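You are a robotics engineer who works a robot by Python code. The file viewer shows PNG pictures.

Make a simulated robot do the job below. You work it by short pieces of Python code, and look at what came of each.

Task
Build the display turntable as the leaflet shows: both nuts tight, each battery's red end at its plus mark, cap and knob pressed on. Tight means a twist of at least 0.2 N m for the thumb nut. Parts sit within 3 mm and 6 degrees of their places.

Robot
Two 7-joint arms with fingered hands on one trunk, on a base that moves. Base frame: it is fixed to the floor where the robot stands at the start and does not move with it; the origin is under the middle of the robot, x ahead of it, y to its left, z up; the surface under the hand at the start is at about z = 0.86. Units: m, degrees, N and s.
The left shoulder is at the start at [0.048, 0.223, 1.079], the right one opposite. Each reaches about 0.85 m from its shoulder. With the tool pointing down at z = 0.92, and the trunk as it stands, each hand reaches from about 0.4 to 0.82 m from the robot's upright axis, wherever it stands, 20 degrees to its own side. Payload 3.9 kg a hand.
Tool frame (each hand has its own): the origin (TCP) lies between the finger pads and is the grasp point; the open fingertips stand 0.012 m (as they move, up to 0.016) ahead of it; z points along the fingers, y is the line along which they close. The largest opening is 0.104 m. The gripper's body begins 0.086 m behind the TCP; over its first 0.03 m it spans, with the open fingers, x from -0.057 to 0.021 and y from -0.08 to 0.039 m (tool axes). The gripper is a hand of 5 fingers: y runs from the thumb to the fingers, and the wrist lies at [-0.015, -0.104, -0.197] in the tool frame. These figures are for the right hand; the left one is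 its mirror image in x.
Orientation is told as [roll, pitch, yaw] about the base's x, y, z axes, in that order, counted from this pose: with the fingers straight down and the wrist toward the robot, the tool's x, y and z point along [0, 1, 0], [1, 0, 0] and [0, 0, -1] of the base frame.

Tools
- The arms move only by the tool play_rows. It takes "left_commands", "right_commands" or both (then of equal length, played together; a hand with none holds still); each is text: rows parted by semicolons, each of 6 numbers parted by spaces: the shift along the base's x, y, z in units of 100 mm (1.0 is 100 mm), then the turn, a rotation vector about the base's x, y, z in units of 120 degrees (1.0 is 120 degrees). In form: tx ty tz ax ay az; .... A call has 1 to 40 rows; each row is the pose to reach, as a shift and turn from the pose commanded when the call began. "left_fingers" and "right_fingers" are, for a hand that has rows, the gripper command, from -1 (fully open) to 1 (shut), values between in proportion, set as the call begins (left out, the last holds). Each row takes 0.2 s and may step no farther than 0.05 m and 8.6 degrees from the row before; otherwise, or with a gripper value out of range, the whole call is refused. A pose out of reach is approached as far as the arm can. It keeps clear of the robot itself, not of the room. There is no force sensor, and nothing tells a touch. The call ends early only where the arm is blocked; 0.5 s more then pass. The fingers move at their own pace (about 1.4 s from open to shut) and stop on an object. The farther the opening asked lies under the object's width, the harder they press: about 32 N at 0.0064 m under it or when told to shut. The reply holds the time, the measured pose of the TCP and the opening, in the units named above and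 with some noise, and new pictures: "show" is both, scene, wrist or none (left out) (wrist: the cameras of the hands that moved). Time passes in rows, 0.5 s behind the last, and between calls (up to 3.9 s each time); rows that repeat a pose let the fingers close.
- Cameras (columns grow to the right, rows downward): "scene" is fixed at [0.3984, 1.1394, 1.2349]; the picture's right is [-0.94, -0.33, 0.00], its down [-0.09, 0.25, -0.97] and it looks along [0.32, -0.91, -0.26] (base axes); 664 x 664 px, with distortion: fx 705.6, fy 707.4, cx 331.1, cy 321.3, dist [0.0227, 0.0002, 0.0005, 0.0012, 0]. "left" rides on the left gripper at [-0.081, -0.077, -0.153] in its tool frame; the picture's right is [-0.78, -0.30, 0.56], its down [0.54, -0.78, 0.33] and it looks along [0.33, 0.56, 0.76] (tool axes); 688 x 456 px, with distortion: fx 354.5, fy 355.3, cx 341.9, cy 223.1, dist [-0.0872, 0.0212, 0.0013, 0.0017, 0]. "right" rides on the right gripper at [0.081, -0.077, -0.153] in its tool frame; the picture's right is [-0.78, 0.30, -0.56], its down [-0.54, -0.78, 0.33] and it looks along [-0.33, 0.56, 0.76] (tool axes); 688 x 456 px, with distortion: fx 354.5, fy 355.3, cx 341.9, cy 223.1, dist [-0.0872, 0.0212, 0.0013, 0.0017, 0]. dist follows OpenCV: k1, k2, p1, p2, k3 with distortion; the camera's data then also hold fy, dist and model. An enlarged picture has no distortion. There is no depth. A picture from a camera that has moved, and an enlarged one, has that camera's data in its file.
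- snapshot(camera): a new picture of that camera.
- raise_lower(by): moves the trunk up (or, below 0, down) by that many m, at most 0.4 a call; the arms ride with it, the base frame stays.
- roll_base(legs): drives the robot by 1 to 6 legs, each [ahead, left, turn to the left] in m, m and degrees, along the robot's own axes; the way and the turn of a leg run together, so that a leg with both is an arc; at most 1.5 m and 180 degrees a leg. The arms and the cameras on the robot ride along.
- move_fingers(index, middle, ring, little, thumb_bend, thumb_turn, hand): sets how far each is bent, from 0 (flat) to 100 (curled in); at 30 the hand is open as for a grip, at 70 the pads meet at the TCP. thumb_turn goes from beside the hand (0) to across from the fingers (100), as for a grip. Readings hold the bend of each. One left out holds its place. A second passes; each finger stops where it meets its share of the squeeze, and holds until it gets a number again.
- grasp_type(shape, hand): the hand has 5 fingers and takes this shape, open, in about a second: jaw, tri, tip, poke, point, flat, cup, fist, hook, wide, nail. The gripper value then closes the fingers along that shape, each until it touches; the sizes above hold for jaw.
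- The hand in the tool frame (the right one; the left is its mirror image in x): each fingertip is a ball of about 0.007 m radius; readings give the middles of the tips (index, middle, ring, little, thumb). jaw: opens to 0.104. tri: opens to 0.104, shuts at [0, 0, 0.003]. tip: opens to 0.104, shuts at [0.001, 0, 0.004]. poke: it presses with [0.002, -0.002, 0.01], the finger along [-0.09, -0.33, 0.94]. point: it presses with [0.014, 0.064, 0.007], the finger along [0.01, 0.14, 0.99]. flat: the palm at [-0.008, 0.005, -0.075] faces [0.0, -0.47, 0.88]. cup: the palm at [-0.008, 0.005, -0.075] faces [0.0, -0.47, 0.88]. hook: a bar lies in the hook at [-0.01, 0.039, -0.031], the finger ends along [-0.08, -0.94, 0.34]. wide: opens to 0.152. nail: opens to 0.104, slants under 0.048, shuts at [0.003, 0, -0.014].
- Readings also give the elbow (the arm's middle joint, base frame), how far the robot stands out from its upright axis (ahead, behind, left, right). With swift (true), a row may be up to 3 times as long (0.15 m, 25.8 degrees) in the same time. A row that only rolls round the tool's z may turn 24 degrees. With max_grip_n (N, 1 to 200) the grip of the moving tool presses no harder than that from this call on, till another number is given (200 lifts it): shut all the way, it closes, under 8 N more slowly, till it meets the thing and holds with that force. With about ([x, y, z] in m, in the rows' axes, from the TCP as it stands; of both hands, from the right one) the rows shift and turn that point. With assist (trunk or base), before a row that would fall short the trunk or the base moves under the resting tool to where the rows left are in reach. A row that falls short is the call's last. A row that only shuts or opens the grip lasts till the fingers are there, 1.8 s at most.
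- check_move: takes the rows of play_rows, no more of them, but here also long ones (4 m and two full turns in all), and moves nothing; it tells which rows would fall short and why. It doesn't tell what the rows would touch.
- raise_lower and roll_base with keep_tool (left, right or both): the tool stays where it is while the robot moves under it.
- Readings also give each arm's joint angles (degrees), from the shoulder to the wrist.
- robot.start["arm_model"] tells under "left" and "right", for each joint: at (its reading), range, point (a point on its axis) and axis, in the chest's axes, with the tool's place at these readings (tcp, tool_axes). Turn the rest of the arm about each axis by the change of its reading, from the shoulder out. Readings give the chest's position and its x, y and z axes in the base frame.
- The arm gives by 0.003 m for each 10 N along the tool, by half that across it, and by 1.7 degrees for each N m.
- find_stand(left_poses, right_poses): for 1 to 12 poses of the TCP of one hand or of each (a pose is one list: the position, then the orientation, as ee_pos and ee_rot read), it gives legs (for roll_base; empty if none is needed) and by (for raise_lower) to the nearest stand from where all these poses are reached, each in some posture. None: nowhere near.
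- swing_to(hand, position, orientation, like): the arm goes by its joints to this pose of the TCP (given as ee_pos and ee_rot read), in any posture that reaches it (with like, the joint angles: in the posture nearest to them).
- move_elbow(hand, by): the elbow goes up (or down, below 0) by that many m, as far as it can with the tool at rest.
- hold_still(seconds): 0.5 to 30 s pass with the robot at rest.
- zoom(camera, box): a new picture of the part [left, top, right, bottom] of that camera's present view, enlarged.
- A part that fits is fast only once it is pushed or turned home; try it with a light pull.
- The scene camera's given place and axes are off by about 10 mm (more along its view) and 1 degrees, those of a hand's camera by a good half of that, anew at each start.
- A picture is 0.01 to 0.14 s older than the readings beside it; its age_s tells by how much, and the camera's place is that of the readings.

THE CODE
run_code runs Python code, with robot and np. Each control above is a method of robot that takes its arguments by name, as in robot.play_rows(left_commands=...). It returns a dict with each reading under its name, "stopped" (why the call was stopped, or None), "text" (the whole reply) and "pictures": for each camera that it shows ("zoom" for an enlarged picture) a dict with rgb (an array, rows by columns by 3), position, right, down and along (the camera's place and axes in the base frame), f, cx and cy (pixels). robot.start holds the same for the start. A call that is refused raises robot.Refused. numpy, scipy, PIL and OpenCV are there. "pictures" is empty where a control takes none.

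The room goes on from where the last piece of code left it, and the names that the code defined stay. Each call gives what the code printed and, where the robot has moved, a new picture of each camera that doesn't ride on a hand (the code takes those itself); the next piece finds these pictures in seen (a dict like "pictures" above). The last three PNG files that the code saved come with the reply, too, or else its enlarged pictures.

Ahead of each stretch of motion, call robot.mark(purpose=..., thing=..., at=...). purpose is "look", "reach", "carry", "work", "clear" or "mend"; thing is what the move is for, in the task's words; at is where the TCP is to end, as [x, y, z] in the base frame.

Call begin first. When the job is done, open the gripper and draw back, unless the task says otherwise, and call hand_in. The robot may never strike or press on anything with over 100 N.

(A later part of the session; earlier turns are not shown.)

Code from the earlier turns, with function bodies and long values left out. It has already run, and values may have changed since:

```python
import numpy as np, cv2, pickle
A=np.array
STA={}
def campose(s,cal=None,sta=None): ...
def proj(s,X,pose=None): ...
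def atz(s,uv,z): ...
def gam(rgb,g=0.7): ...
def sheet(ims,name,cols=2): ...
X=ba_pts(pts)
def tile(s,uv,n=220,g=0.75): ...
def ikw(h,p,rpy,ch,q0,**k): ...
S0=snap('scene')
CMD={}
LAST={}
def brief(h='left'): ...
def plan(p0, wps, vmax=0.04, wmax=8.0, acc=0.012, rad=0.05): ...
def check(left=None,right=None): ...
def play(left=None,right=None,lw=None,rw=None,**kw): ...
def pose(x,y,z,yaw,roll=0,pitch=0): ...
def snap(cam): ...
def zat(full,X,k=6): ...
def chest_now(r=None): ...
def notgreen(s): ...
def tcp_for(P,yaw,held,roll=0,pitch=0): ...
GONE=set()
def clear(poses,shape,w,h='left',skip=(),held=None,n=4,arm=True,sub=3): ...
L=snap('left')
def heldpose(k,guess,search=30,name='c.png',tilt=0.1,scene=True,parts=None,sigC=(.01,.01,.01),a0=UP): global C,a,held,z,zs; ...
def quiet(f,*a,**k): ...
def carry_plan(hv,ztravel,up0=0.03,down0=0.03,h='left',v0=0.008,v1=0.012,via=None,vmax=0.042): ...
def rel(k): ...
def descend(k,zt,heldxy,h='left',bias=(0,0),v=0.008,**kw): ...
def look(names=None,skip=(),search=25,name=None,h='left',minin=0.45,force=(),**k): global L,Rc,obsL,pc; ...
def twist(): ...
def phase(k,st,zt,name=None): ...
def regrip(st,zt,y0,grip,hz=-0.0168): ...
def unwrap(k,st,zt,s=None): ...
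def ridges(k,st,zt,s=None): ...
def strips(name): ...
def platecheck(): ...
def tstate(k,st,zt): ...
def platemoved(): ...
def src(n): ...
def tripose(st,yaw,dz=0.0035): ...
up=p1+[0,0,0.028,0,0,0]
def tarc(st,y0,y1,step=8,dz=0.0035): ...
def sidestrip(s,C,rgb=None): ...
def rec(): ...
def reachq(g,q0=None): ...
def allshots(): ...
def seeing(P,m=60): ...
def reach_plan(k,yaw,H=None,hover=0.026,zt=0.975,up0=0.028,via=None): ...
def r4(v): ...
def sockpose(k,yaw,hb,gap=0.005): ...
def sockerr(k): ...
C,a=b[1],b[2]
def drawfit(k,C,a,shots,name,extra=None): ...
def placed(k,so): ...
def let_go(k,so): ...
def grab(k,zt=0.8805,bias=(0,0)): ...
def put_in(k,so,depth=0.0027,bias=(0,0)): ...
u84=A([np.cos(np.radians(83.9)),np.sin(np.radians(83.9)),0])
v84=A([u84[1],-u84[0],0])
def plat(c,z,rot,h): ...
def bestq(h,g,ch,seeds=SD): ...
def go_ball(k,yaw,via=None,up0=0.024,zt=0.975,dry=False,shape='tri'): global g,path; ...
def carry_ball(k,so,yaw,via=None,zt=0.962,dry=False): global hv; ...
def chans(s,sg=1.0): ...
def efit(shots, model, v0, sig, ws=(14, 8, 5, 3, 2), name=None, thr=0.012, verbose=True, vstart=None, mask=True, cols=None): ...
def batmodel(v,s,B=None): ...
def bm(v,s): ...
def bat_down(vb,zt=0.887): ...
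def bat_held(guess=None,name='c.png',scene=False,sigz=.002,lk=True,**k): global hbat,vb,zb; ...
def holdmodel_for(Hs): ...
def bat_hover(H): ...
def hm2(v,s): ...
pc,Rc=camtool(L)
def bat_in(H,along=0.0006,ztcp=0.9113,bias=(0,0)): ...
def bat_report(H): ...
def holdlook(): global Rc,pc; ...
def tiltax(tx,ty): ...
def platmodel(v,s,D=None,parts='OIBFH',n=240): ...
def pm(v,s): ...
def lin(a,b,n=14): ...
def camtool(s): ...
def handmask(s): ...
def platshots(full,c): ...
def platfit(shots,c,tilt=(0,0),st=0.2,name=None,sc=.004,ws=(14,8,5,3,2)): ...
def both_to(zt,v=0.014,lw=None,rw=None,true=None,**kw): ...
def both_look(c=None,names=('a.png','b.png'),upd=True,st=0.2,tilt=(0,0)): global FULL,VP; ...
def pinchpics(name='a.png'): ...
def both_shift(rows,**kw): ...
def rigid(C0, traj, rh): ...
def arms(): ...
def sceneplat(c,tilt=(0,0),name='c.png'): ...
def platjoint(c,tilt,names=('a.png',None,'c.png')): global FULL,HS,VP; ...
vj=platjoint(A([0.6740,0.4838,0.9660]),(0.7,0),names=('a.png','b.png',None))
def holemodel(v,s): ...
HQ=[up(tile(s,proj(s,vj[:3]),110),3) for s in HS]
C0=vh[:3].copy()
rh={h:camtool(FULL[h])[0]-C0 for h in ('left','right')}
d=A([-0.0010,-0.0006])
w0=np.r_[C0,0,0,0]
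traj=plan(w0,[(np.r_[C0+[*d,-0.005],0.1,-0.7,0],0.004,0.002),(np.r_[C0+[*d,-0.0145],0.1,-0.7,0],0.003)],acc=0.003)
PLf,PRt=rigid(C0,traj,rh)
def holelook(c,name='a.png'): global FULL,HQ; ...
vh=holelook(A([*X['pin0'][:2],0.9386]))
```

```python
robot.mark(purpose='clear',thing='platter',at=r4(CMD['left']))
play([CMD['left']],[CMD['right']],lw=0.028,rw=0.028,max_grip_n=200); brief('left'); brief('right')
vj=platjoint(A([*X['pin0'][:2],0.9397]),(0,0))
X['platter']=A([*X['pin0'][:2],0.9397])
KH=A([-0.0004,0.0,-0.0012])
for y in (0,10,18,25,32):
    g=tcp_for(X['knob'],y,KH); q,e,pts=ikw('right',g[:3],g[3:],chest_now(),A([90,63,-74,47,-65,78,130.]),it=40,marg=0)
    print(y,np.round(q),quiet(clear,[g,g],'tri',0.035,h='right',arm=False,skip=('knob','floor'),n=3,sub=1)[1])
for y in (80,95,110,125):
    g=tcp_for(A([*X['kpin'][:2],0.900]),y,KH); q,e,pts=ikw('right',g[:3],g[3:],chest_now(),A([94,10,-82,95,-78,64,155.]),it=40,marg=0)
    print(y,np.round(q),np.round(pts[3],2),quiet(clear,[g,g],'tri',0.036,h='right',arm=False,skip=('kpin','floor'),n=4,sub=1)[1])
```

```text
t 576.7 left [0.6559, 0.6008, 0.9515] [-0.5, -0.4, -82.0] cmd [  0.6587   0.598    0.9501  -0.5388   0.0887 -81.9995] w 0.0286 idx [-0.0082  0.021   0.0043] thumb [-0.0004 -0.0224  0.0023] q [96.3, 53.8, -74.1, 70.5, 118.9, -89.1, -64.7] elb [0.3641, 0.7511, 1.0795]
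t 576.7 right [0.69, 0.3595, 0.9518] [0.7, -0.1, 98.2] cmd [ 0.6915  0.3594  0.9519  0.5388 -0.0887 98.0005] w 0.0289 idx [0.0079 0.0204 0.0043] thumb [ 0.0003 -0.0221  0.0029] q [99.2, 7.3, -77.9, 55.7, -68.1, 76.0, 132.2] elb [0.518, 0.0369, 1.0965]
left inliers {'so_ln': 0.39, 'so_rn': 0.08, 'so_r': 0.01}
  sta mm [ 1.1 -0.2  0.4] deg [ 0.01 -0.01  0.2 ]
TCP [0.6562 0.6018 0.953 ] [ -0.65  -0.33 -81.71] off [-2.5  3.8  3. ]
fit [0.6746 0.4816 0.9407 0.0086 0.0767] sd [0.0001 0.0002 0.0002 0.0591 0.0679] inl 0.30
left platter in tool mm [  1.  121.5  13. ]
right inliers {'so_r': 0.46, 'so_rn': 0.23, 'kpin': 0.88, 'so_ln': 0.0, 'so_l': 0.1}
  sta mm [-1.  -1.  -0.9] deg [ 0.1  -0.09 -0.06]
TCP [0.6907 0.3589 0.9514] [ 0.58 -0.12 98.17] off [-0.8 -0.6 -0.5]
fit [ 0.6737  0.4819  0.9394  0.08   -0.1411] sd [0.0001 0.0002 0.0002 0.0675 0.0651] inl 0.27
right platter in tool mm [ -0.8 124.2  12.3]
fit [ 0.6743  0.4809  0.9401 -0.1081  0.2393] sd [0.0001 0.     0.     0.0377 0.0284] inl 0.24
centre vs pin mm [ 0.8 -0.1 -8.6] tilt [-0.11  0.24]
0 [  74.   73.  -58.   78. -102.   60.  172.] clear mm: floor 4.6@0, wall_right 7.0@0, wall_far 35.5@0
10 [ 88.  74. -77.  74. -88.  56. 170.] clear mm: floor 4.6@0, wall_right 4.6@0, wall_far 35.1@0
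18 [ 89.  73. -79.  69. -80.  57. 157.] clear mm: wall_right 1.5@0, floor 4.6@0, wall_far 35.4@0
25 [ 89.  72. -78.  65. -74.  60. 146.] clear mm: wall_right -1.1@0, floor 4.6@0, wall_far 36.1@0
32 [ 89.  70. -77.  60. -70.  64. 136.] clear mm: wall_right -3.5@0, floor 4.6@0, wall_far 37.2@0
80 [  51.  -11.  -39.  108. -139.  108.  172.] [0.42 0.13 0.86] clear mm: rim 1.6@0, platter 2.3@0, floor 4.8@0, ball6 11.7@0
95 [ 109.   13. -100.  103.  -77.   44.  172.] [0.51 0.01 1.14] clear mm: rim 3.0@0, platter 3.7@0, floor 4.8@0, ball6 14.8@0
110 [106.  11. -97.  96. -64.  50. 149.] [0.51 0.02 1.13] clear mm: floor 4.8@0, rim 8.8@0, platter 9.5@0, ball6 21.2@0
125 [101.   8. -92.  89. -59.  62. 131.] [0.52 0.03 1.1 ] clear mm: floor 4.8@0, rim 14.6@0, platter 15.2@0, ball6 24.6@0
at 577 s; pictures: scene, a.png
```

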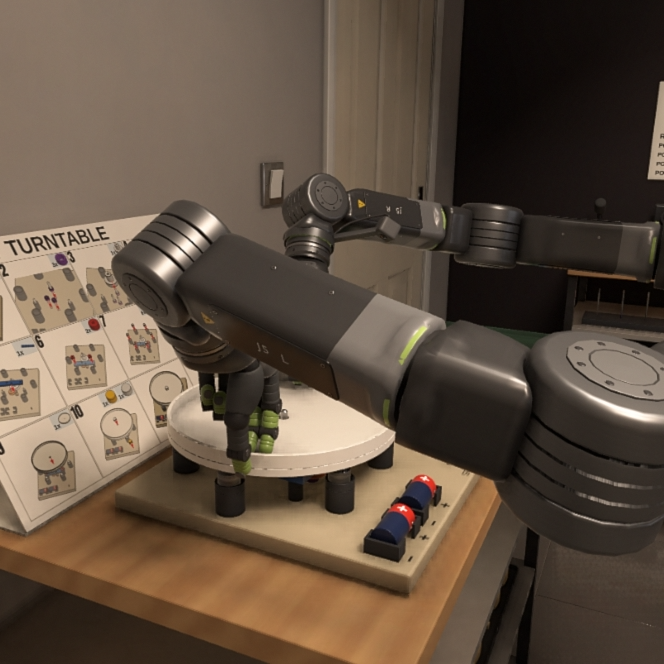

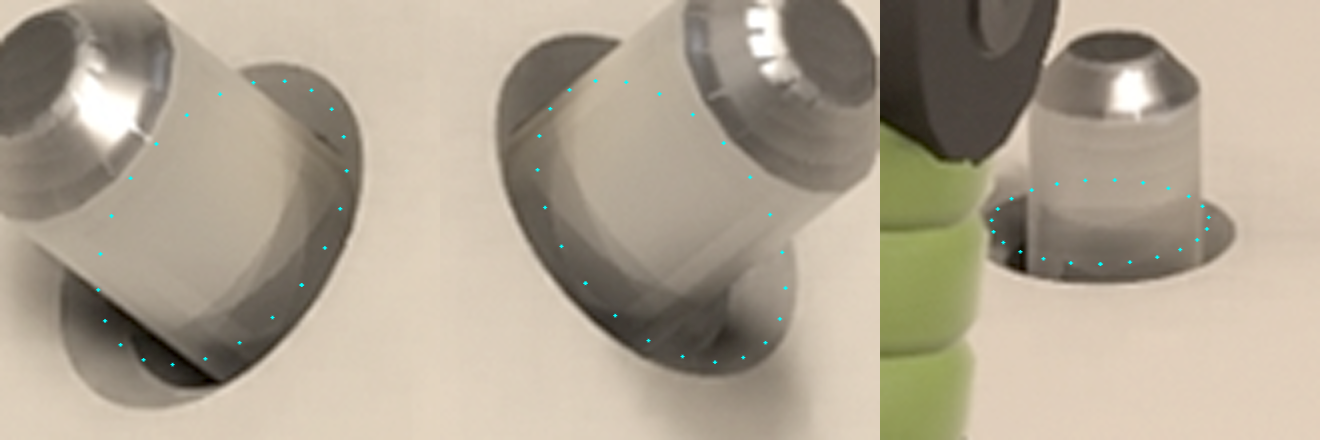

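```python
OFFR=A([-0.0015,-0.001,0.001])
g=tcp_for(X['knob']-OFFR,15,KH); hv=g+[0,0,0.026,0,0,0]
pr=carry_plan(hv,0.99,up0=0.028,down0=0.02,h='right',v0=0.016,v1=0.014)
c=CMD['left'].copy(); park=pose(0.44,0.62,1.12,-25)
pl=plan(c,[(c+[0,0,0.032,0,0,0],0.016,0.012),(park,0.025)])
clear(pr[1:],'tri',0.036,h='right'); clear(pl[1:],'tri',0.028); t=check(pl,pr); print(t,len(pl),len(pr))
if 'every row is in reach' in t:
    robot.mark(purpose='reach',thing='knob',at=r4(g))
    play(pl,pr,rw=0.035); brief('left'); brief('right')
    look(names=['cap'],force=['knob'],h='right',name='b.png'); rel('knob')
    sheet([gam(zat(L,X['knob'],2.5)['rgb'],0.6)],'a.png',1)
```

```text
ik err 0.0 mm; joint margins [65. 30. 64. 53. 81. 37.  8.] end q [ 96.  73. -83.  71. -82.  59. 163.] elbow z min 1.079
clear mm: knob 13.8@18, rim 20.8@0, wall_right 20.9@18, floor 29.6@18
ik err 0.0 mm; joint margins [ 48.  61.  73.  25.  45.  18. 109.] end q [122.  86. -62. 119. 112. -97.  14.] elbow z min 1.091
clear mm: rim 16.3@0, platter 27.1@0, ball3 37.2@0, nut1 48.1@0
every row is in reach 15 20
t 581.8 left [0.4365, 0.6228, 1.1211] [0.0, -0.4, -25.2] cmd [  0.44   0.62   1.12   0.     0.   -25.  ] w 0.0286 idx [-0.0082  0.021   0.0043] thumb [-0.0004 -0.0224  0.0023] q [120.7, 86.4, -59.7, 118.6, 112.9, -97.6, 13.6] elb [0.1799, 0.8154, 1.1035]
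t 581.8 right [0.7157, -0.2331, 0.908] [0.2, 0.2, 14.9] cmd [ 0.717  -0.2339  0.9062  0.      0.     15.    ] w 0.0356 idx [0.0094 0.0233 0.0035] thumb [ 0.0005 -0.025   0.0024] q [96.5, 73.3, -83.0, 71.0, -82.1, 59.8, 163.3] elb [0.3217, -0.259, 1.0792]
right inliers {'knob': 0.89}
  sta mm [-0.4  0.4  0.1] deg [0.03 0.03 0.  ]
TCP [ 0.7162 -0.2342  0.907 ] [ 0.12  0.22 14.83] off [-0.7 -0.3  0.9]
knob in tool mm [-1.  -0.8 24.7]
at 582 s; pictures: scene, b.png, a.png
```

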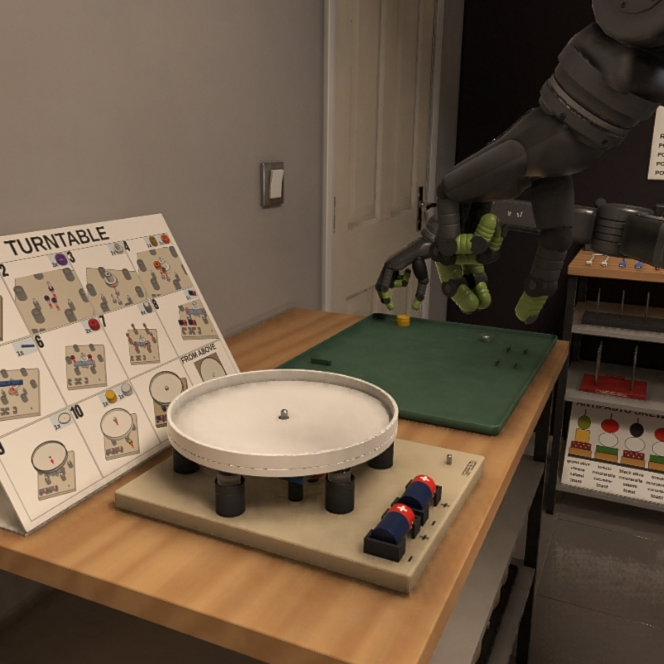

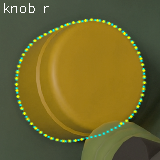

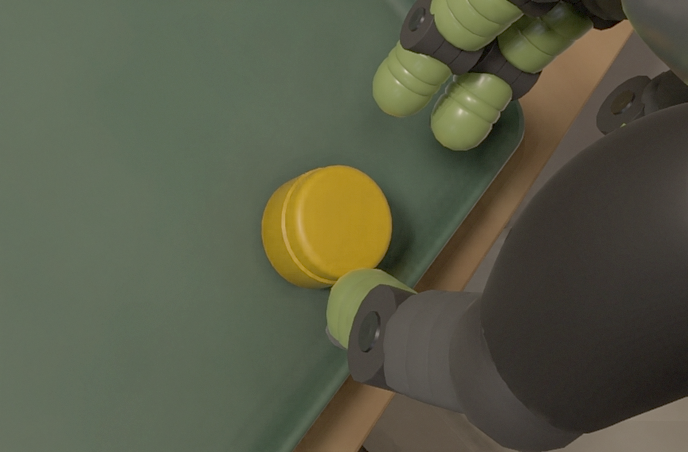

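```python
descend('knob',0.8797,KH,h='right') if False else None
c=CMD['right'].copy(); want=X['knob'][:2]-(Rc@np.r_[KH[:2],0])[:2]; d=np.r_[want-pc[:2],0.8797-pc[2],0,0,0]; print(np.round(d*1000,1))
play(right=plan(c,[(c+d*[1,1,0.45,0,0,0],0.008,0.006),(c+d,0.008)],acc=0.005))
play(right=[CMD['right']],rw=0,max_grip_n=8); brief('right'); print(LAST['right_fingertips'])
look(names=['cap'],h='right'); heldpose('knob',X['knob'],search=20,sigC=(.01,.01,.002))
```

```text
[ -0.8  -0.7 -27.3   0.    0.    0. ]
t 584.3 right [0.7155, -0.2349, 0.8805] [0.2, 0.2, 14.9] cmd [ 0.7162 -0.2346  0.8788  0.      0.     15.    ] w 0.0226 idx [0.009  0.0181 0.0042] thumb [-0.0005 -0.0188  0.0029] q [93.1, 73.7, -83.6, 71.4, -81.3, 55.9, 162.5] elb [0.3177, -0.2591, 1.0716]
[[0.009, 0.0181, 0.0042], [-0.0077, 0.018, 0.004], [-0.0252, -0.0072, -0.0562], [-0.0356, -0.0082, -0.0622], [-0.0005, -0.0188, 0.0029]]
TCP [ 0.7154 -0.235   0.8802] [ 0.19  0.18 14.83] off [-0.8 -0.4  1.4]
knob at [ 0.7166 -0.2357  0.8818] tilt deg (toward x,y) [ 0.8 -1.2] sd [0.31 0.19 0.21] inl [0.5, 0.72]
held [-0.001   0.001  -0.0016] axis in tool [-1.1  0.3]
at 584 s; pictures: scene, c.png
```

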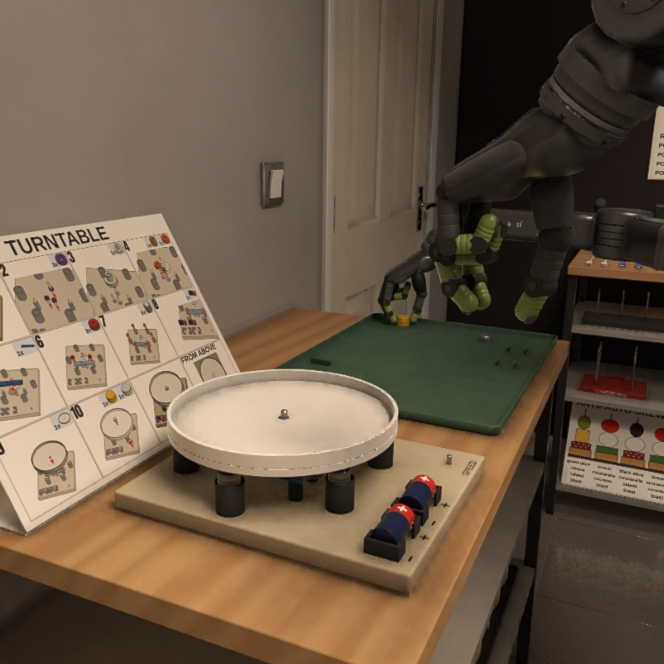

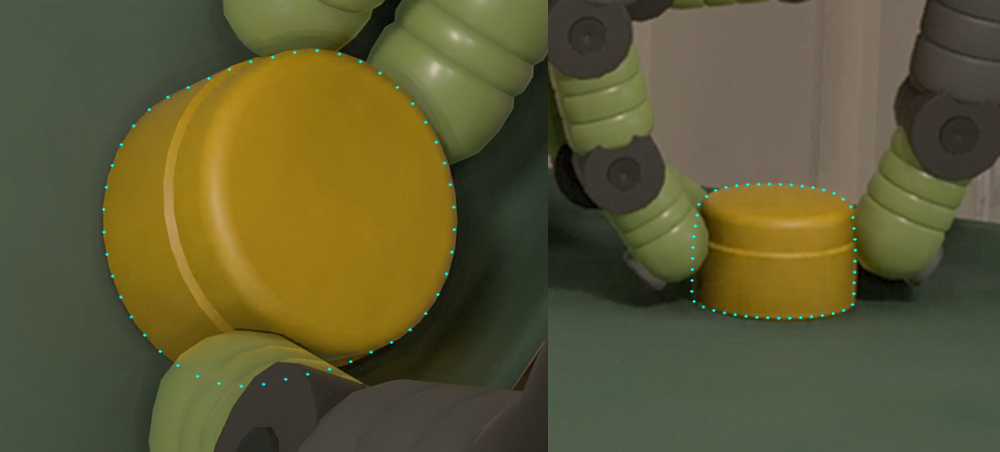

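```python
hk=A([-0.0006,0.0004,-0.002])
hv=tcp_for(X['kpin']+[0,0,0.0178+0.004]-OFFR,120,hk)
pr=carry_plan(hv,0.945,up0=0.024,down0=0.012,h='right',v0=0.012,v1=0.010)
m=clear(pr[1:],'tri',0.023,h='right',skip=('knob','kpin'),held=[(0,0,0.003,0.014)]); t=check(None,pr); print(t,len(pr))
if m>0.004 and 'every row is in reach' in t:
    robot.mark(purpose='carry',thing='knob',at=r4(hv-[0,0,0.015,0,0,0]))
    play(right=pr); GONE.add('knob'); brief('right'); print(LAST['right_fingertips'])
    look(names=['kpin','so_rn','so_ln','so_r'],h='right',minin=0.3,name='b.png'); heldpose('knob',pc+Rc@hk,search=20)
    print('bottom vs pin mm',np.round((C-a*0.0178-X['kpin'])*1000,1))
```

```text
ik err 0.0 mm; joint margins [71. 32. 64. 35. 82. 46.  8.] end q [ 96.   9. -82.  90. -69.  68. 141.] elbow z min 1.070
clear mm: rim 12.1@19, floor 12.9@19, platter 17.4@19, wall_right 21.0@0
every row is in reach 21
t 589.7 right [0.5027, 0.4096, 0.9114] [0.2, -0.2, 120.0] cmd [  0.5029   0.4092   0.9119   0.       0.     120.    ] w 0.0219 idx [0.009  0.0181 0.0042] thumb [ 0.0001 -0.0185  0.0026] q [96.1, 9.3, -82.0, 90.9, -69.1, 67.8, 141.4] elb [0.5182, 0.0301, 1.0681]
[[0.009, 0.0181, 0.0042], [-0.0092, 0.0169, 0.0036], [-0.0256, -0.0035, -0.065], [-0.0361, -0.0051, -0.0704], [0.0001, -0.0185, 0.0026]]
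right inliers {'kpin': 0.18}
  sta mm [-2.5  0.2 -0.4] deg [-0.01  0.15  0.1 ]
TCP [0.4989 0.4094 0.9113] [  0.2   -0.17 120.24] off [-4.1  0.2 -0.5]
knob at [0.4982 0.4108 0.9141] tilt deg (toward x,y) [-2.2 -3.5] sd [0.15 0.27 0.19] inl [0.67, 0.22]
held [-0.0001  0.0015 -0.0028] axis in tool [ 3.9 -1.8]
bottom vs pin mm [-2.9  3.   3.3]
at 590 s; pictures: scene, b.png, c.png
```

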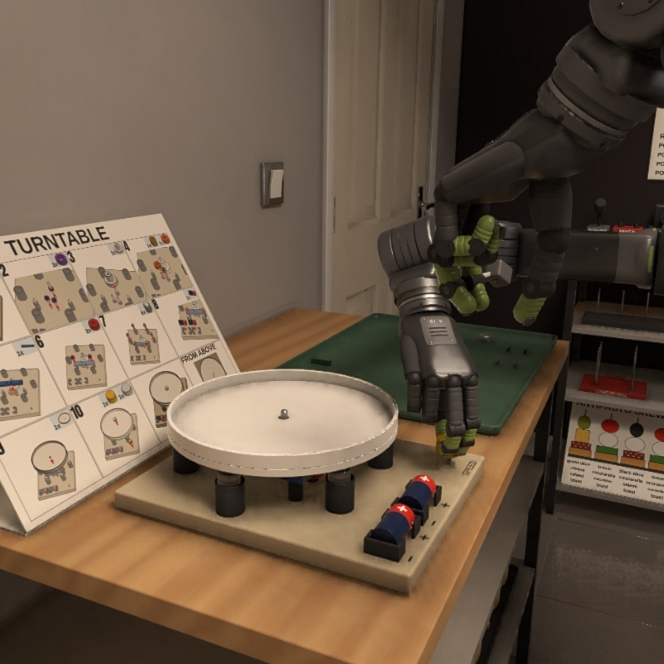

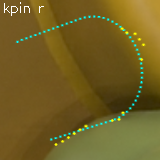

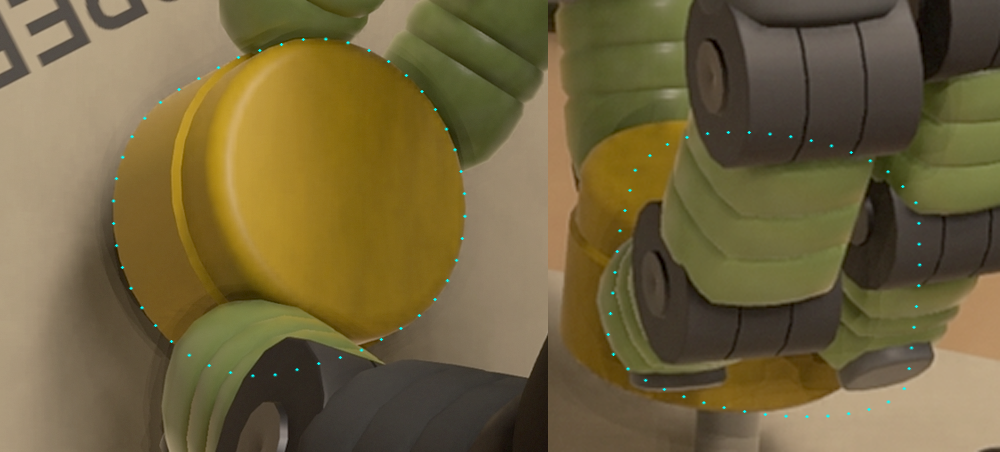

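```python
code='''
def stackmodel(segs,rc,chan,sign=1):
    # segs: [(r,ztop,zbot)] from the top down, z rel. to the top; rc: radius of the top's rounding
    def m(v,s):
        c=A(v[:3]); a=tiltax(v[3],v[4]); d=campose(s)[0]-c; e1=d-a*(d@a); D=np.linalg.norm(e1); e1/=D; e2=np.cross(a,e1); el=np.arctan2(d@a,D); out=[]
        rad=lambda t:np.cos(t)[...,None]*e1+np.sin(t)[...,None]*e2
        for r,z0,z1 in segs:
            t0=np.arccos(r/D)
            for sg in (1,-1):
                n=rad(A(sg*t0)); P=c+n*r+np.linspace(z0-.001,z1+.0006,max(int((z0-z1)/.0006),3))[:,None]*a; out.append((P,P+n*.001,chan,sign))
        r,z0,z1=segs[-1]; t0=np.arccos(r/D); n=rad(np.linspace(-t0*.93,t0*.93,44)); P=c+n*(r-.0001)+(z1+.0001)*a; out.append((P,P+n*.001-a*.001,chan,sign))
        r=segs[0][0]; t=np.linspace(t0*1.08,2*np.pi-t0*1.08,44); n=rad(t); ph=np.arctan(-np.cos(t)/np.tan(el))
        nn=n*np.cos(ph)[:,None]+a*np.sin(ph)[:,None]; P=c+n*(r-rc)-a*rc+nn*rc; out.append((P,P+nn*.001,chan,sign))
        return out
    return m
'''
open('lib14.py','w').write(code); exec(code)
knobm=stackmodel([(.0132,-.0018,-.0072),(.01397,-.0078,-.0178)],.0022,'yel')
def anchor_holder(full,name=None):
    zz=zat(full,X['H2']+[0,0,.008]-0.01*u84,3.0)
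    v=efit([zz],holdmodel_for(['H2']),[*X['H2'],83.9],[.002,.002,.0008,.15],ws=(10,6,4,3,2),thr=0.03,mask=False,name=name)
    STA.setdefault(full['sta'],np.zeros(6)); STA[full['sta']][:3]-=v[:3]-X['H2']; return v
Rr=snap('right'); Ll=snap('left'); print(proj(Rr,X['H2']),proj(Ll,X['H2']),proj(Ll,X['kpin']))
G=camtool(Rr)[0]+camtool(Rr)[1]@hk
sheet([gam(Rr['rgb']),gam(Ll['rgb']),gam(zat(Ll,G,6)['rgb']),gam(up(tile(zat(S0,G,6),(332,350),226),2)['rgb'])],'a.png')
```

```text
[421.7254 232.7462] [468.9937 216.6629] [532.7303 136.6287]
at 590 s; pictures: a.png
```

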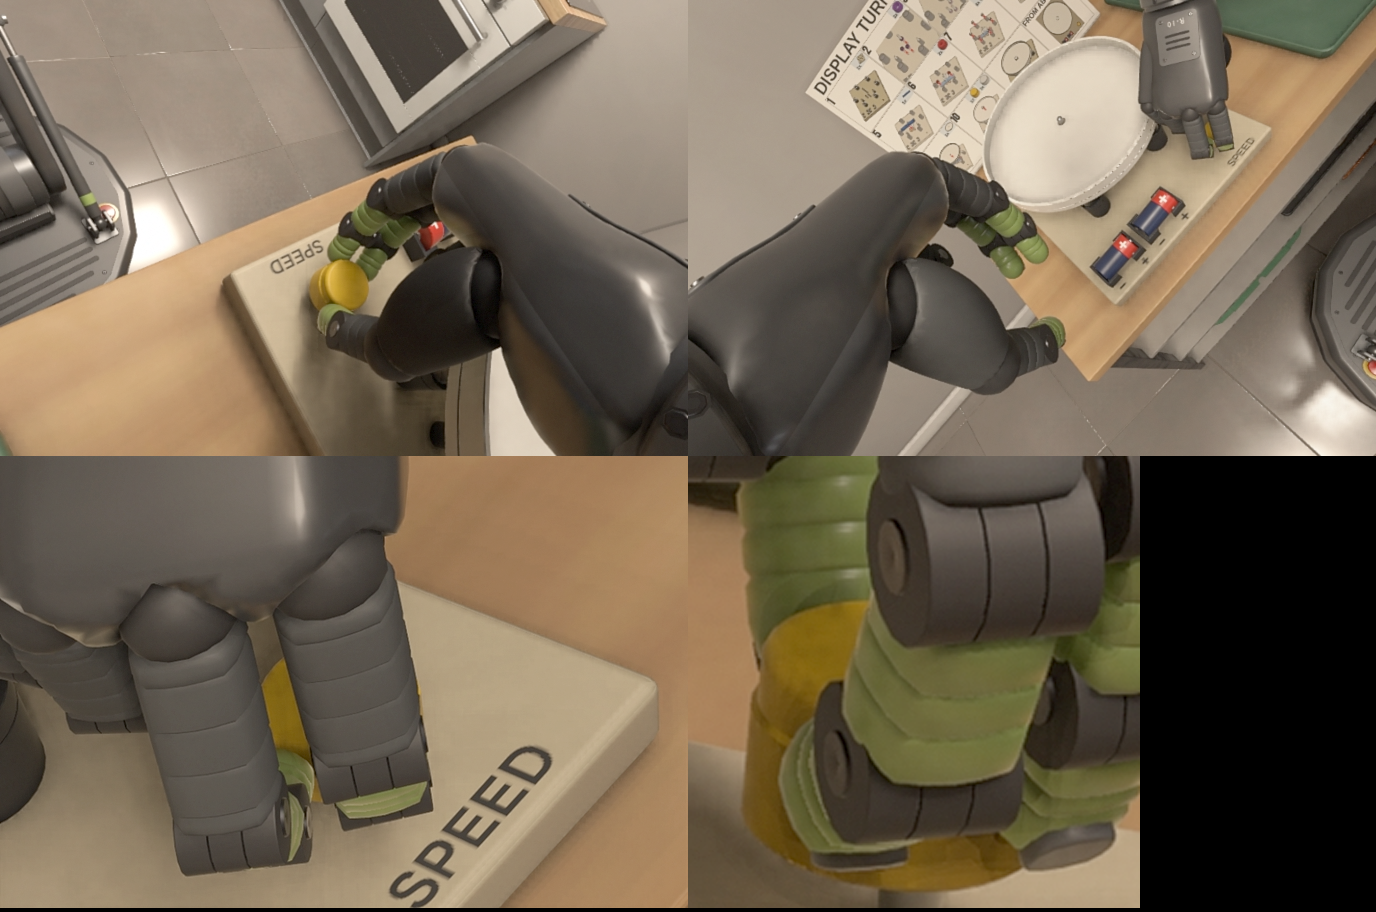

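```python
def ortho(s,c,half,z,n=400):
    t=(np.arange(n)-n/2+.5)/n*2*half; Xw=c[0]-t[:,None]+0*t[None]; Yw=c[1]-t[None]+0*t[:,None]
    uv=proj(s,np.stack([Xw,Yw,np.full_like(Xw,z)],-1)).astype(np.float32); return cv2.remap(s['rgb'],uv[...,0].copy(),uv[...,1].copy(),cv2.INTER_LINEAR)
TX=atz(Rr,(297,258),0.882); print(TX)
zts=zat(S0,TX,6)
def textreg(full,name=None):
    zt_=zat(full,TX,4.5); half=0.026; A_=ortho(zts,TX,half,0.882); B_=ortho(zt_,TX,half,0.882)
    def ink(I):
        g=cv2.GaussianBlur(I.astype(np.float32).sum(2),(0,0),1.5); bg=cv2.GaussianBlur(cv2.dilate(g,np.ones((31,31),np.uint8)),(0,0),8); return np.clip((1-g/bg-0.2)/0.3,0,1)
    yy,xx=np.mgrid[:400,:400]; P=np.stack([-(yy-199.5),-(xx-199.5)],-1)/400*2*half; M=(np.abs(P@u84[:2])<0.021)&(np.abs(P@v84[:2])<0.0065)
    a_=ink(A_)*M; b_=ink(B_)*cv2.dilate(M.astype(np.uint8),np.ones((15,15),np.uint8))
    R_=cv2.matchTemplate(cv2.copyMakeBorder(b_.astype(np.float32),30,30,30,30,0),a_.astype(np.float32),cv2.TM_CCORR_NORMED); j,i=np.unravel_index(R_.argmax(),R_.shape)
    d=A([-(j-30),-(i-30),0])*2*half/400; print('text seen off by mm',np.round(d*1000,2),'score %.2f'%R_.max())
    if name: sheet([gam(A_),gam(B_),(np.stack([a_,np.roll(b_,(30-j,30-i),(0,1)),0*a_],-1)*255).astype(np.uint8)],name,3)
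    STA.setdefault(full['sta'],np.zeros(6)); STA[full['sta']][:3]-=d; return d
def knobfit(full,G,name='c.png',tilt=(0,0)):
    zk=zat(full,G-[0,0,.008],4.5); zs_=zat(S0,G,6); zs_=up(tile(zs_,proj(zs_,G-[0,0,.012]),240),2); dirn=TX-campose(full)[0]; dirn/=np.linalg.norm(dirn)
    def m(v,s): 
        vv=A(v[:5]).copy()
        if s['cam']!='scene': vv[:3]+=v[5]*dirn
        return knobm(vv,s)
    v=efit([zk,zs_],m,[*G,*tilt,0],[.003,.003,.003,3,3,.0008],ws=(30,16,8,5,3),name=name,thr=0.02,mask=True)
    STA[full['sta']][:3]-=v[5]*dirn; return v
textreg(Rr,'b.png'); pc,Rc=camtool(Rr); print(pc)
_ng=notgreen
def notgreen(s):
    I=cv2.GaussianBlur(s['rgb'].astype(np.float32),(0,0),1.5); r,g,b=I[...,0],I[...,1],I[...,2]
    M=((g>1.35*b)&(g>0.90*r)&(g>22)).astype(np.uint8); M=cv2.morphologyEx(M,cv2.MORPH_OPEN,np.ones((5,5),np.uint8))
    return cv2.dilate(M,np.ones((7,7),np.uint8))==0
vk=knobfit(Rr,pc+Rc@hk); pc,Rc=camtool(Rr); ak=tiltax(*vk[3:5]); print('TCP',pc,'held',Rc.T@(vk[:3]-pc),'bottom vs pin mm',np.round((vk[:3]-ak*0.0178-X['kpin'])*1000,1))
```

```text
[0.4769 0.4127 0.882 ]
text seen off by mm [-1.95  2.47  0.  ] score 0.97
[0.5039 0.4067 0.9118]
fit [ 0.5033  0.4091  0.9132 -1.5795 -1.0097 -0.0011] sd [0.0001 0.0001 0.0001 0.5335 0.5872 0.0004] inl 0.39
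TCP [0.504  0.4073 0.9109] held [-0.0004  0.0019 -0.0023] bottom vs pin mm [2.1 0.6 2.4]
at 590 s; pictures: b.png, c.png
```

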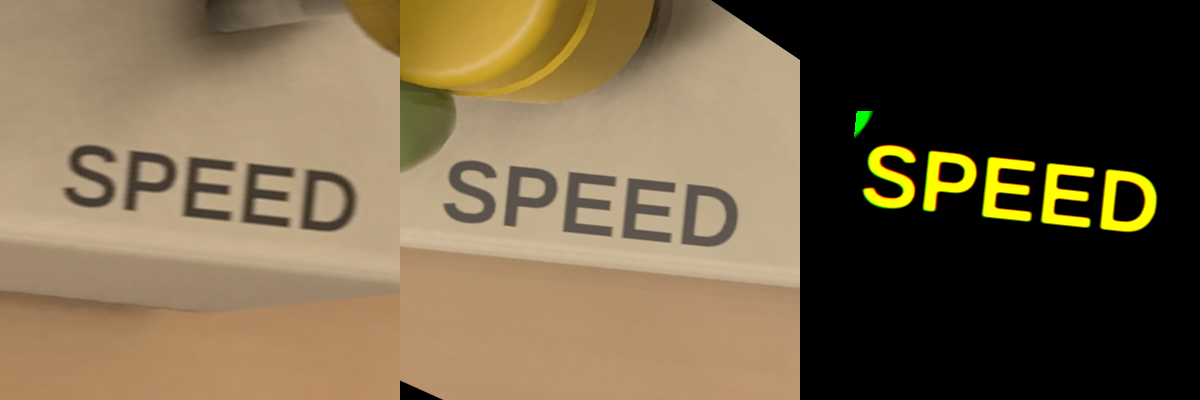

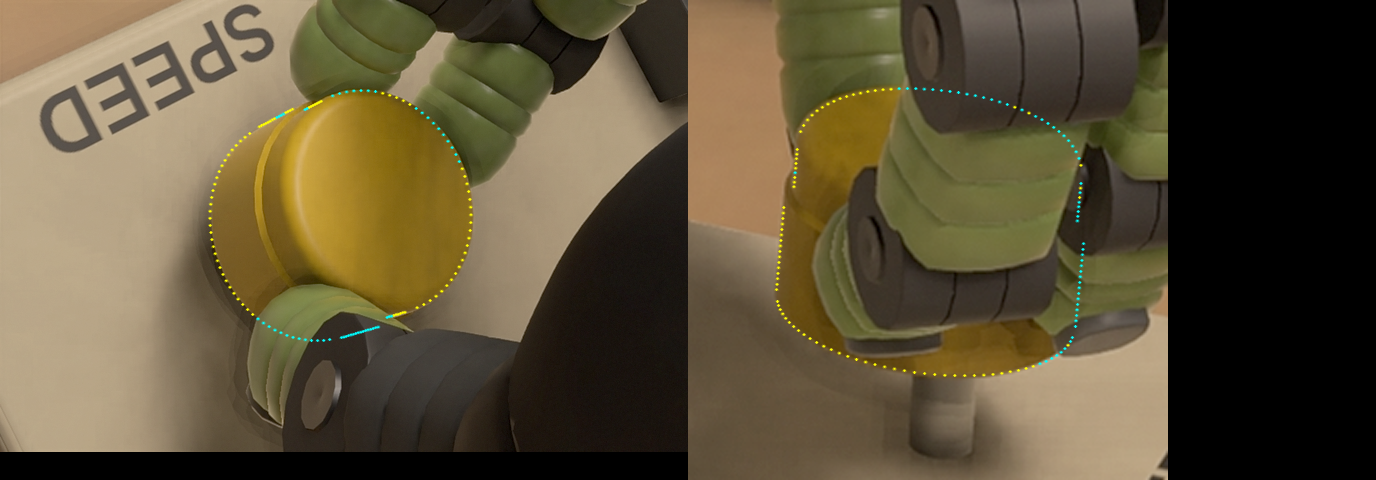

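```python
def textoff(sa,sb,z=0.882):
    half=0.026; A_=ortho(sa,TX,half,z); B_=ortho(sb,TX,half,z)
    def ink(I):
        g=cv2.GaussianBlur(I.astype(np.float32).sum(2),(0,0),2.5); bg=cv2.GaussianBlur(cv2.dilate(g,np.ones((31,31),np.uint8)),(0,0),8); return np.clip((1-g/bg-0.15)/0.3,0,1)
    yy,xx=np.mgrid[:400,:400]; P=np.stack([-(yy-199.5),-(xx-199.5)],-1)/400*2*half; M=(np.abs(P@u84[:2])<0.022)&(np.abs(P@v84[:2])<0.007)
    a_=ink(A_)*M; b_=ink(B_)*cv2.dilate(M.astype(np.uint8),np.ones((15,15),np.uint8))
    R_=cv2.matchTemplate(cv2.copyMakeBorder(b_.astype(np.float32),30,30,30,30,0),a_.astype(np.float32),cv2.TM_CCORR_NORMED); j,i=np.unravel_index(R_.argmax(),R_.shape)
    return np.round(A([-(j-30),-(i-30)])*2*half/400*1000,2),round(float(R_.max()),2),B_
ims=[]
quiet(look,names=['pin0','so_ln'],h='left',minin=0.2); Ll=L; print(STA[Ll['sta']]); anchor_holder(Ll); ztl=zat(Ll,TX,6)
for nm,s in (('right, pin-anchored',FULL['right']),('left parked, holder-anchored',ztl)):
    print(nm,np.round(campose(s)[0],2),proj(s,TX))
    for z in (0.882,0.8825,0.883): d,sc,B_=textoff(zts,s,z); print('  z',z,'vs scene',d,sc)
    ims.append(gam(B_))
sheet(ims,'a.png')
```

```text
[ 0.0005 -0.0001  0.0002 -0.0005 -0.0008  0.0006]
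fit [ 0.5141  0.52    0.8818 83.8995] sd [0.0004 0.0002 0.0007 0.1416] inl 0.61
right, pin-anchored [0.62 0.27 1.1 ] [75.3681 44.8772]
  z 0.882 vs scene [-0.39  0.78] 0.84
  z 0.8825 vs scene [ 0.   -0.65] 0.84
  z 0.883 vs scene [ 0.52 -1.95] 0.84
left parked, holder-anchored [0.34 0.58 1.27] [334.7542 231.0335]
  z 0.882 vs scene [-0.13  0.39] 1.0
  z 0.8825 vs scene [-0.13 -0.52] 1.0
  z 0.883 vs scene [-0.26 -1.3 ] 1.0
at 590 s; pictures: a.png
```

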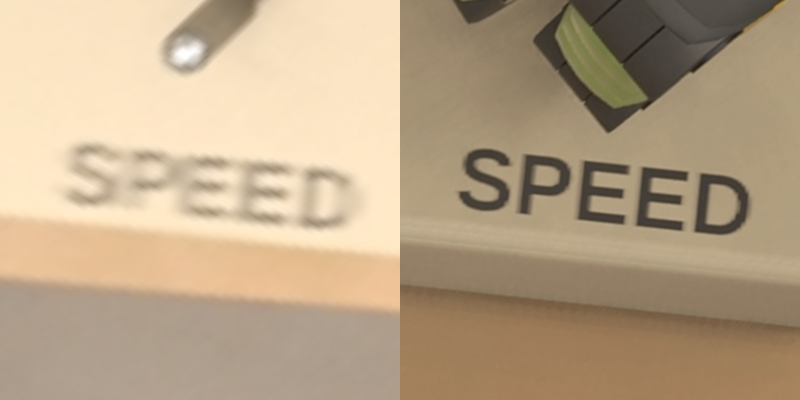

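```python
def textreg(full):
    d,sc,_=textoff(zts,zat(full,TX,4.5),0.8823); print('text seen off by mm',d,'score',sc)
    STA.setdefault(full['sta'],np.zeros(6)); STA[full['sta']][:3]-=np.r_[d,0]/1000
def knoblook(hk,name='c.png'):
    global Rr,pc,Rc,vk,ak,ek
    Rr=snap('right'); textreg(Rr); pc,Rc=camtool(Rr); vk=knobfit(Rr,pc+Rc@hk,name=name); pc,Rc=camtool(Rr); ak=tiltax(*vk[3:5]); ek=vk[:3]-ak*0.0178-X['kpin']
    print('TCP',pc,'off',np.round((pc-CMD['right'][:3])*1000,1),'held',np.round(Rc.T@(vk[:3]-pc)*1000,1),'bottom vs pin top mm',np.round(ek*1000,1),'gap to plate %.1f'%((vk[2]-0.0178-0.882)*1000))
knoblook(A([-0.0004,0.0016,-0.0023]))
```

```text
text seen off by mm [-1.95  1.69] score 0.96
fit [ 0.5033  0.4097  0.9135 -1.0114 -1.0329 -0.0009] sd [0.0001 0.0001 0.0001 0.537  0.5833 0.0004] inl 0.33
TCP [0.504 0.408 0.911] off [ 1.  -1.2 -0.8] held [-0.3  1.8 -2.5] bottom vs pin top mm [1.9 1.1 2.6] gap to plate 13.7
at 590 s; pictures: c.png
```

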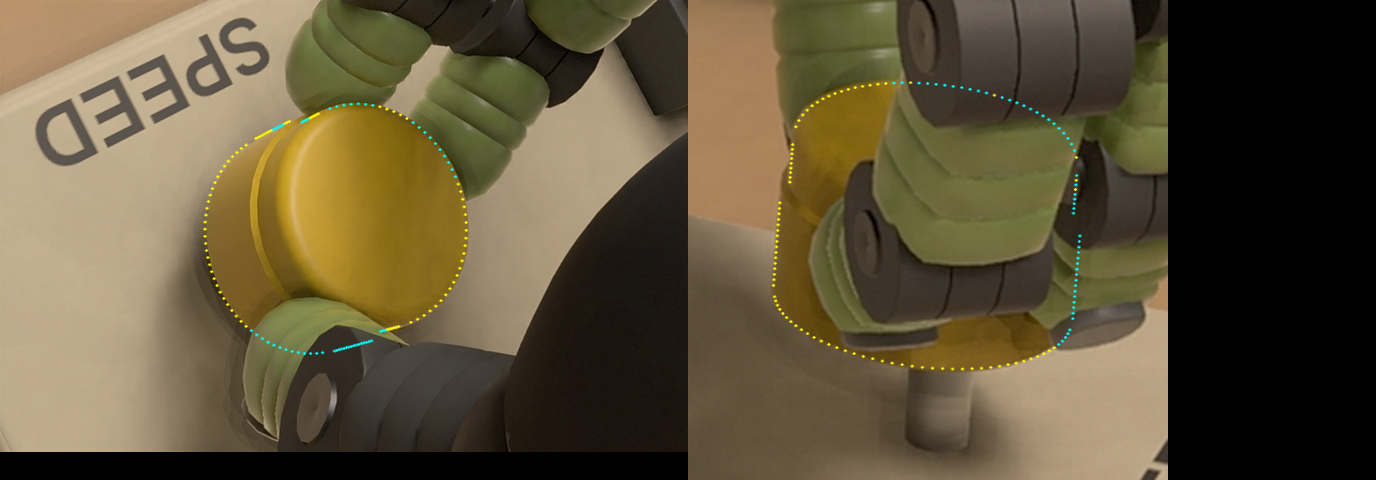

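```python
c=CMD['right'].copy(); d=A([-0.0017,-0.0009])
play(right=plan(c,[(c+[*d,-0.001,0,0,0],0.003,0.001),(c+[*d,-0.0068,0,0,0],0.003)],acc=0.003)); brief('right'); print(LAST['right_fingertips'])
knoblook(A([-0.0003,0.0018,-0.0025]))
```

```text
t 590.6 right [0.5017, 0.409, 0.9061] [0.2, -0.1, 120.0] cmd [  0.5012   0.4083   0.9051   0.       0.     120.    ] w 0.0197 idx [0.009  0.0163 0.0042] thumb [-0.0008 -0.0165  0.0012] q [95.6, 9.5, -82.4, 91.5, -69.6, 67.3, 141.5] elb [0.5185, 0.0274, 1.0651]
[[0.009, 0.0163, 0.0042], [-0.0085, 0.017, 0.0037], [-0.0258, -0.004, -0.0663], [-0.0359, -0.0052, -0.0701], [-0.0008, -0.0165, 0.0012]]
text seen off by mm [-2.21  1.04] score 0.89
fit [ 0.5018  0.4085  0.9074  1.4085 -0.1739  0.0004] sd [0.0001 0.0001 0.0001 0.5796 0.6408 0.0004] inl 0.36
TCP [0.5019 0.4071 0.9044] off [ 0.7 -1.3 -0.6] held [-0.6  1.4 -2.9] bottom vs pin top mm [-0.4 -0.3 -3.5] gap to plate 7.6
at 591 s; pictures: scene, c.png
```

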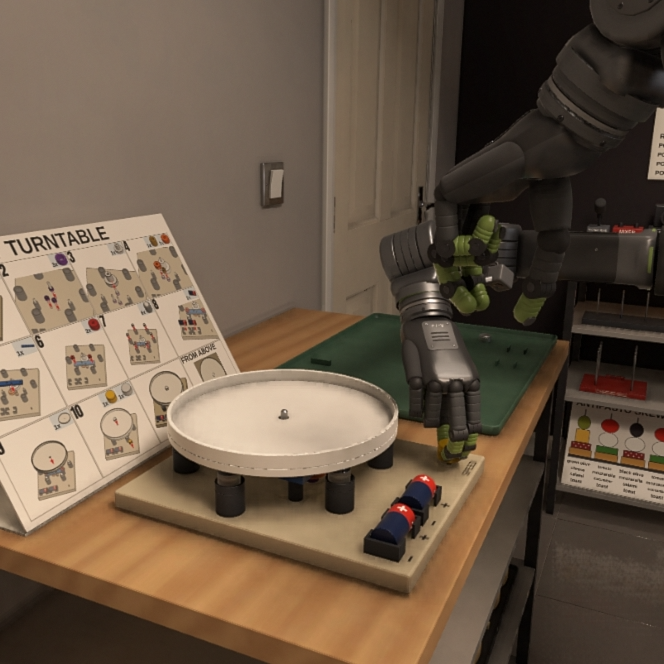

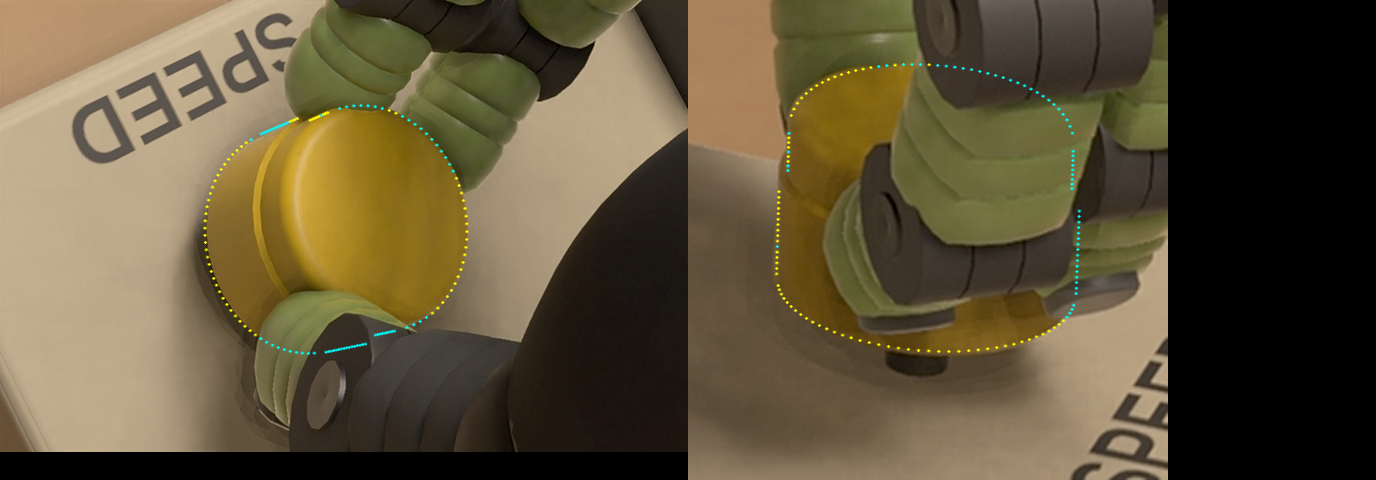

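```python
robot.mark(purpose='work',thing='knob',at=r4(CMD['right']-[0,0,0.010,0,0,0]))
c=CMD['right'].copy(); c[:2]+=[0.0002,0.0002]
play(right=[c-[0,0,z,0,0,0] for z in (0.001,0.003,0.0055,0.008)],rw=0,max_grip_n=20); brief('right'); print(LAST['right_fingertips'])
knoblook(A([-0.0005,0.0014,-0.0035]))
```

```text
t 591.6 right [0.5017, 0.4082, 0.8996] [-0.1, -0.3, 120.0] cmd [  0.5014   0.4085   0.8971   0.       0.     120.    ] w 0.0171 idx [0.0092 0.0149 0.003 ] thumb [-0.0003 -0.0125  0.0024] q [94.9, 9.8, -82.7, 91.8, -70.1, 66.6, 141.2] elb [0.5182, 0.0253, 1.0612]
[[0.0092, 0.0149, 0.003], [-0.0092, 0.0162, 0.0042], [-0.0253, -0.004, -0.066], [-0.0359, -0.0052, -0.0701], [-0.0003, -0.0125, 0.0024]]
text seen off by mm [-0.78  0.13] score 0.86
fit [0.5017 0.4096 0.9011 0.6228 3.2151 0.0001] sd [0.0001 0.0001 0.0001 0.5633 0.7472 0.0004] inl 0.37
TCP [0.5017 0.4069 0.8992] off [ 0.2 -1.6  2.1] held [-1.4  2.3 -1.9] bottom vs pin top mm [-0.3 -0.3 -9.7] gap to plate 1.3
at 592 s; pictures: scene, c.png
```

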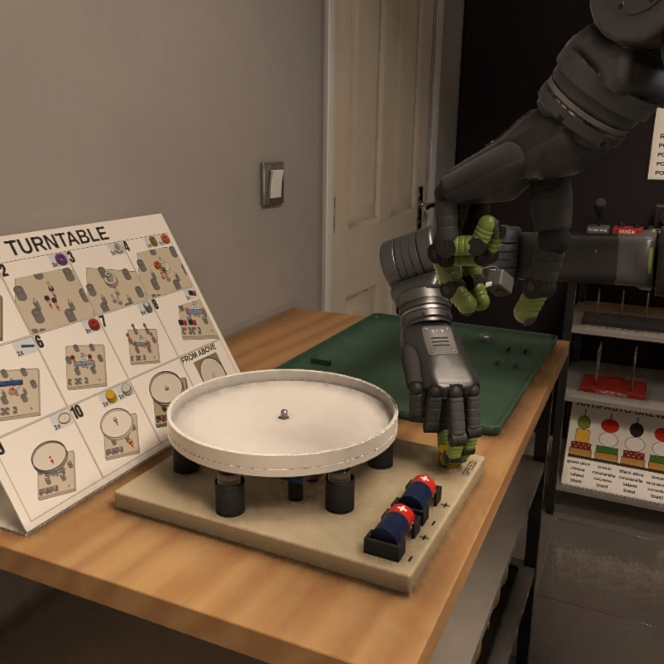

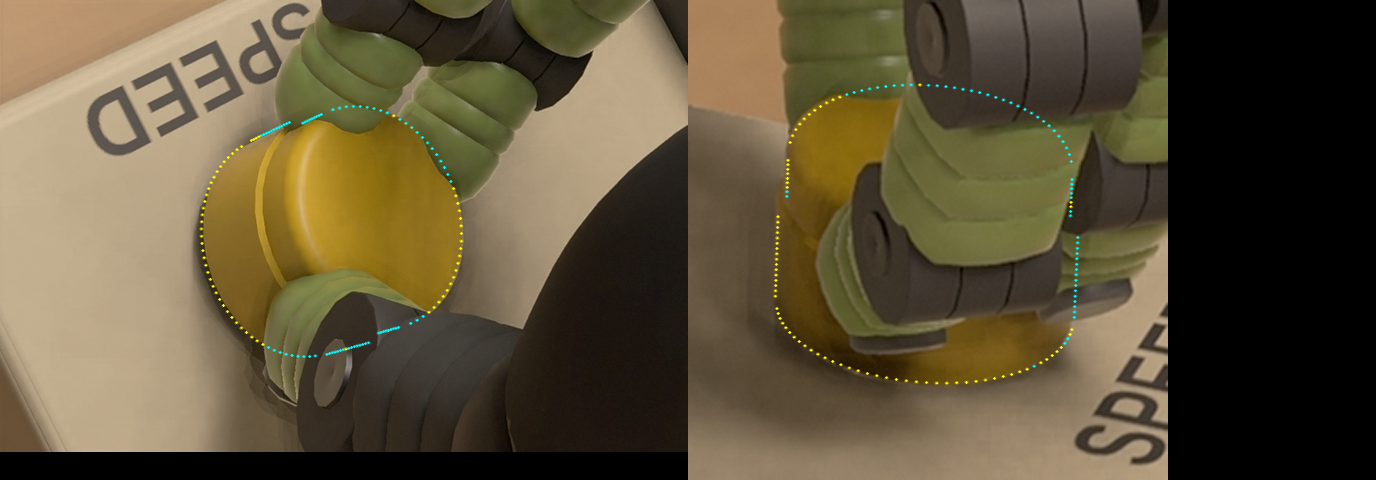

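```python
zk0=zat(S0,X['kpin'],6)
c=CMD['right'].copy(); play(right=[c-[0,0,z,0,0,0] for z in (0.002,0.004,0.006)]); brief('right'); print(LAST['right_fingertips'])
knoblook(Rc.T@(A([*X['kpin'][:2],0.9005])-(pc-[0,0,.002]))); zk1=zat(S0,X['kpin'],6)
sheet([gam(up(tile(s,proj(s,X['kpin']-[0,0,.005]),200),3)['rgb'],0.55) for s in (zk0,zk1)],'a.png')
```

```text
t 592.3 right [0.5008, 0.4085, 0.8985] [-0.2, -0.6, 120.0] cmd [  0.5014   0.4085   0.8911   0.       0.     120.    ] w 0.0171 idx [0.0092 0.0149 0.003 ] thumb [-0.0014 -0.0145  0.0019] q [94.6, 9.8, -82.8, 91.8, -70.2, 66.2, 141.0] elb [0.5182, 0.0275, 1.0574]
[[0.0092, 0.0149, 0.003], [-0.0092, 0.0162, 0.0042], [-0.0253, -0.004, -0.066], [-0.0359, -0.0052, -0.0701], [-0.0014, -0.0145, 0.0019]]
text seen off by mm [-1.3   0.78] score 0.88
fit [ 0.5017  0.4092  0.9004  0.5955  0.7635 -0.0001] sd [0.0001 0.0001 0.0001 0.6    0.8171 0.0004] inl 0.38
TCP [0.5017 0.4071 0.8981] off [ 0.3 -1.4  7.1] held [-1.1  1.9 -2.3] bottom vs pin top mm [ -0.2   0.2 -10.5] gap to plate 0.6
at 592 s; pictures: scene, c.png, a.png
```

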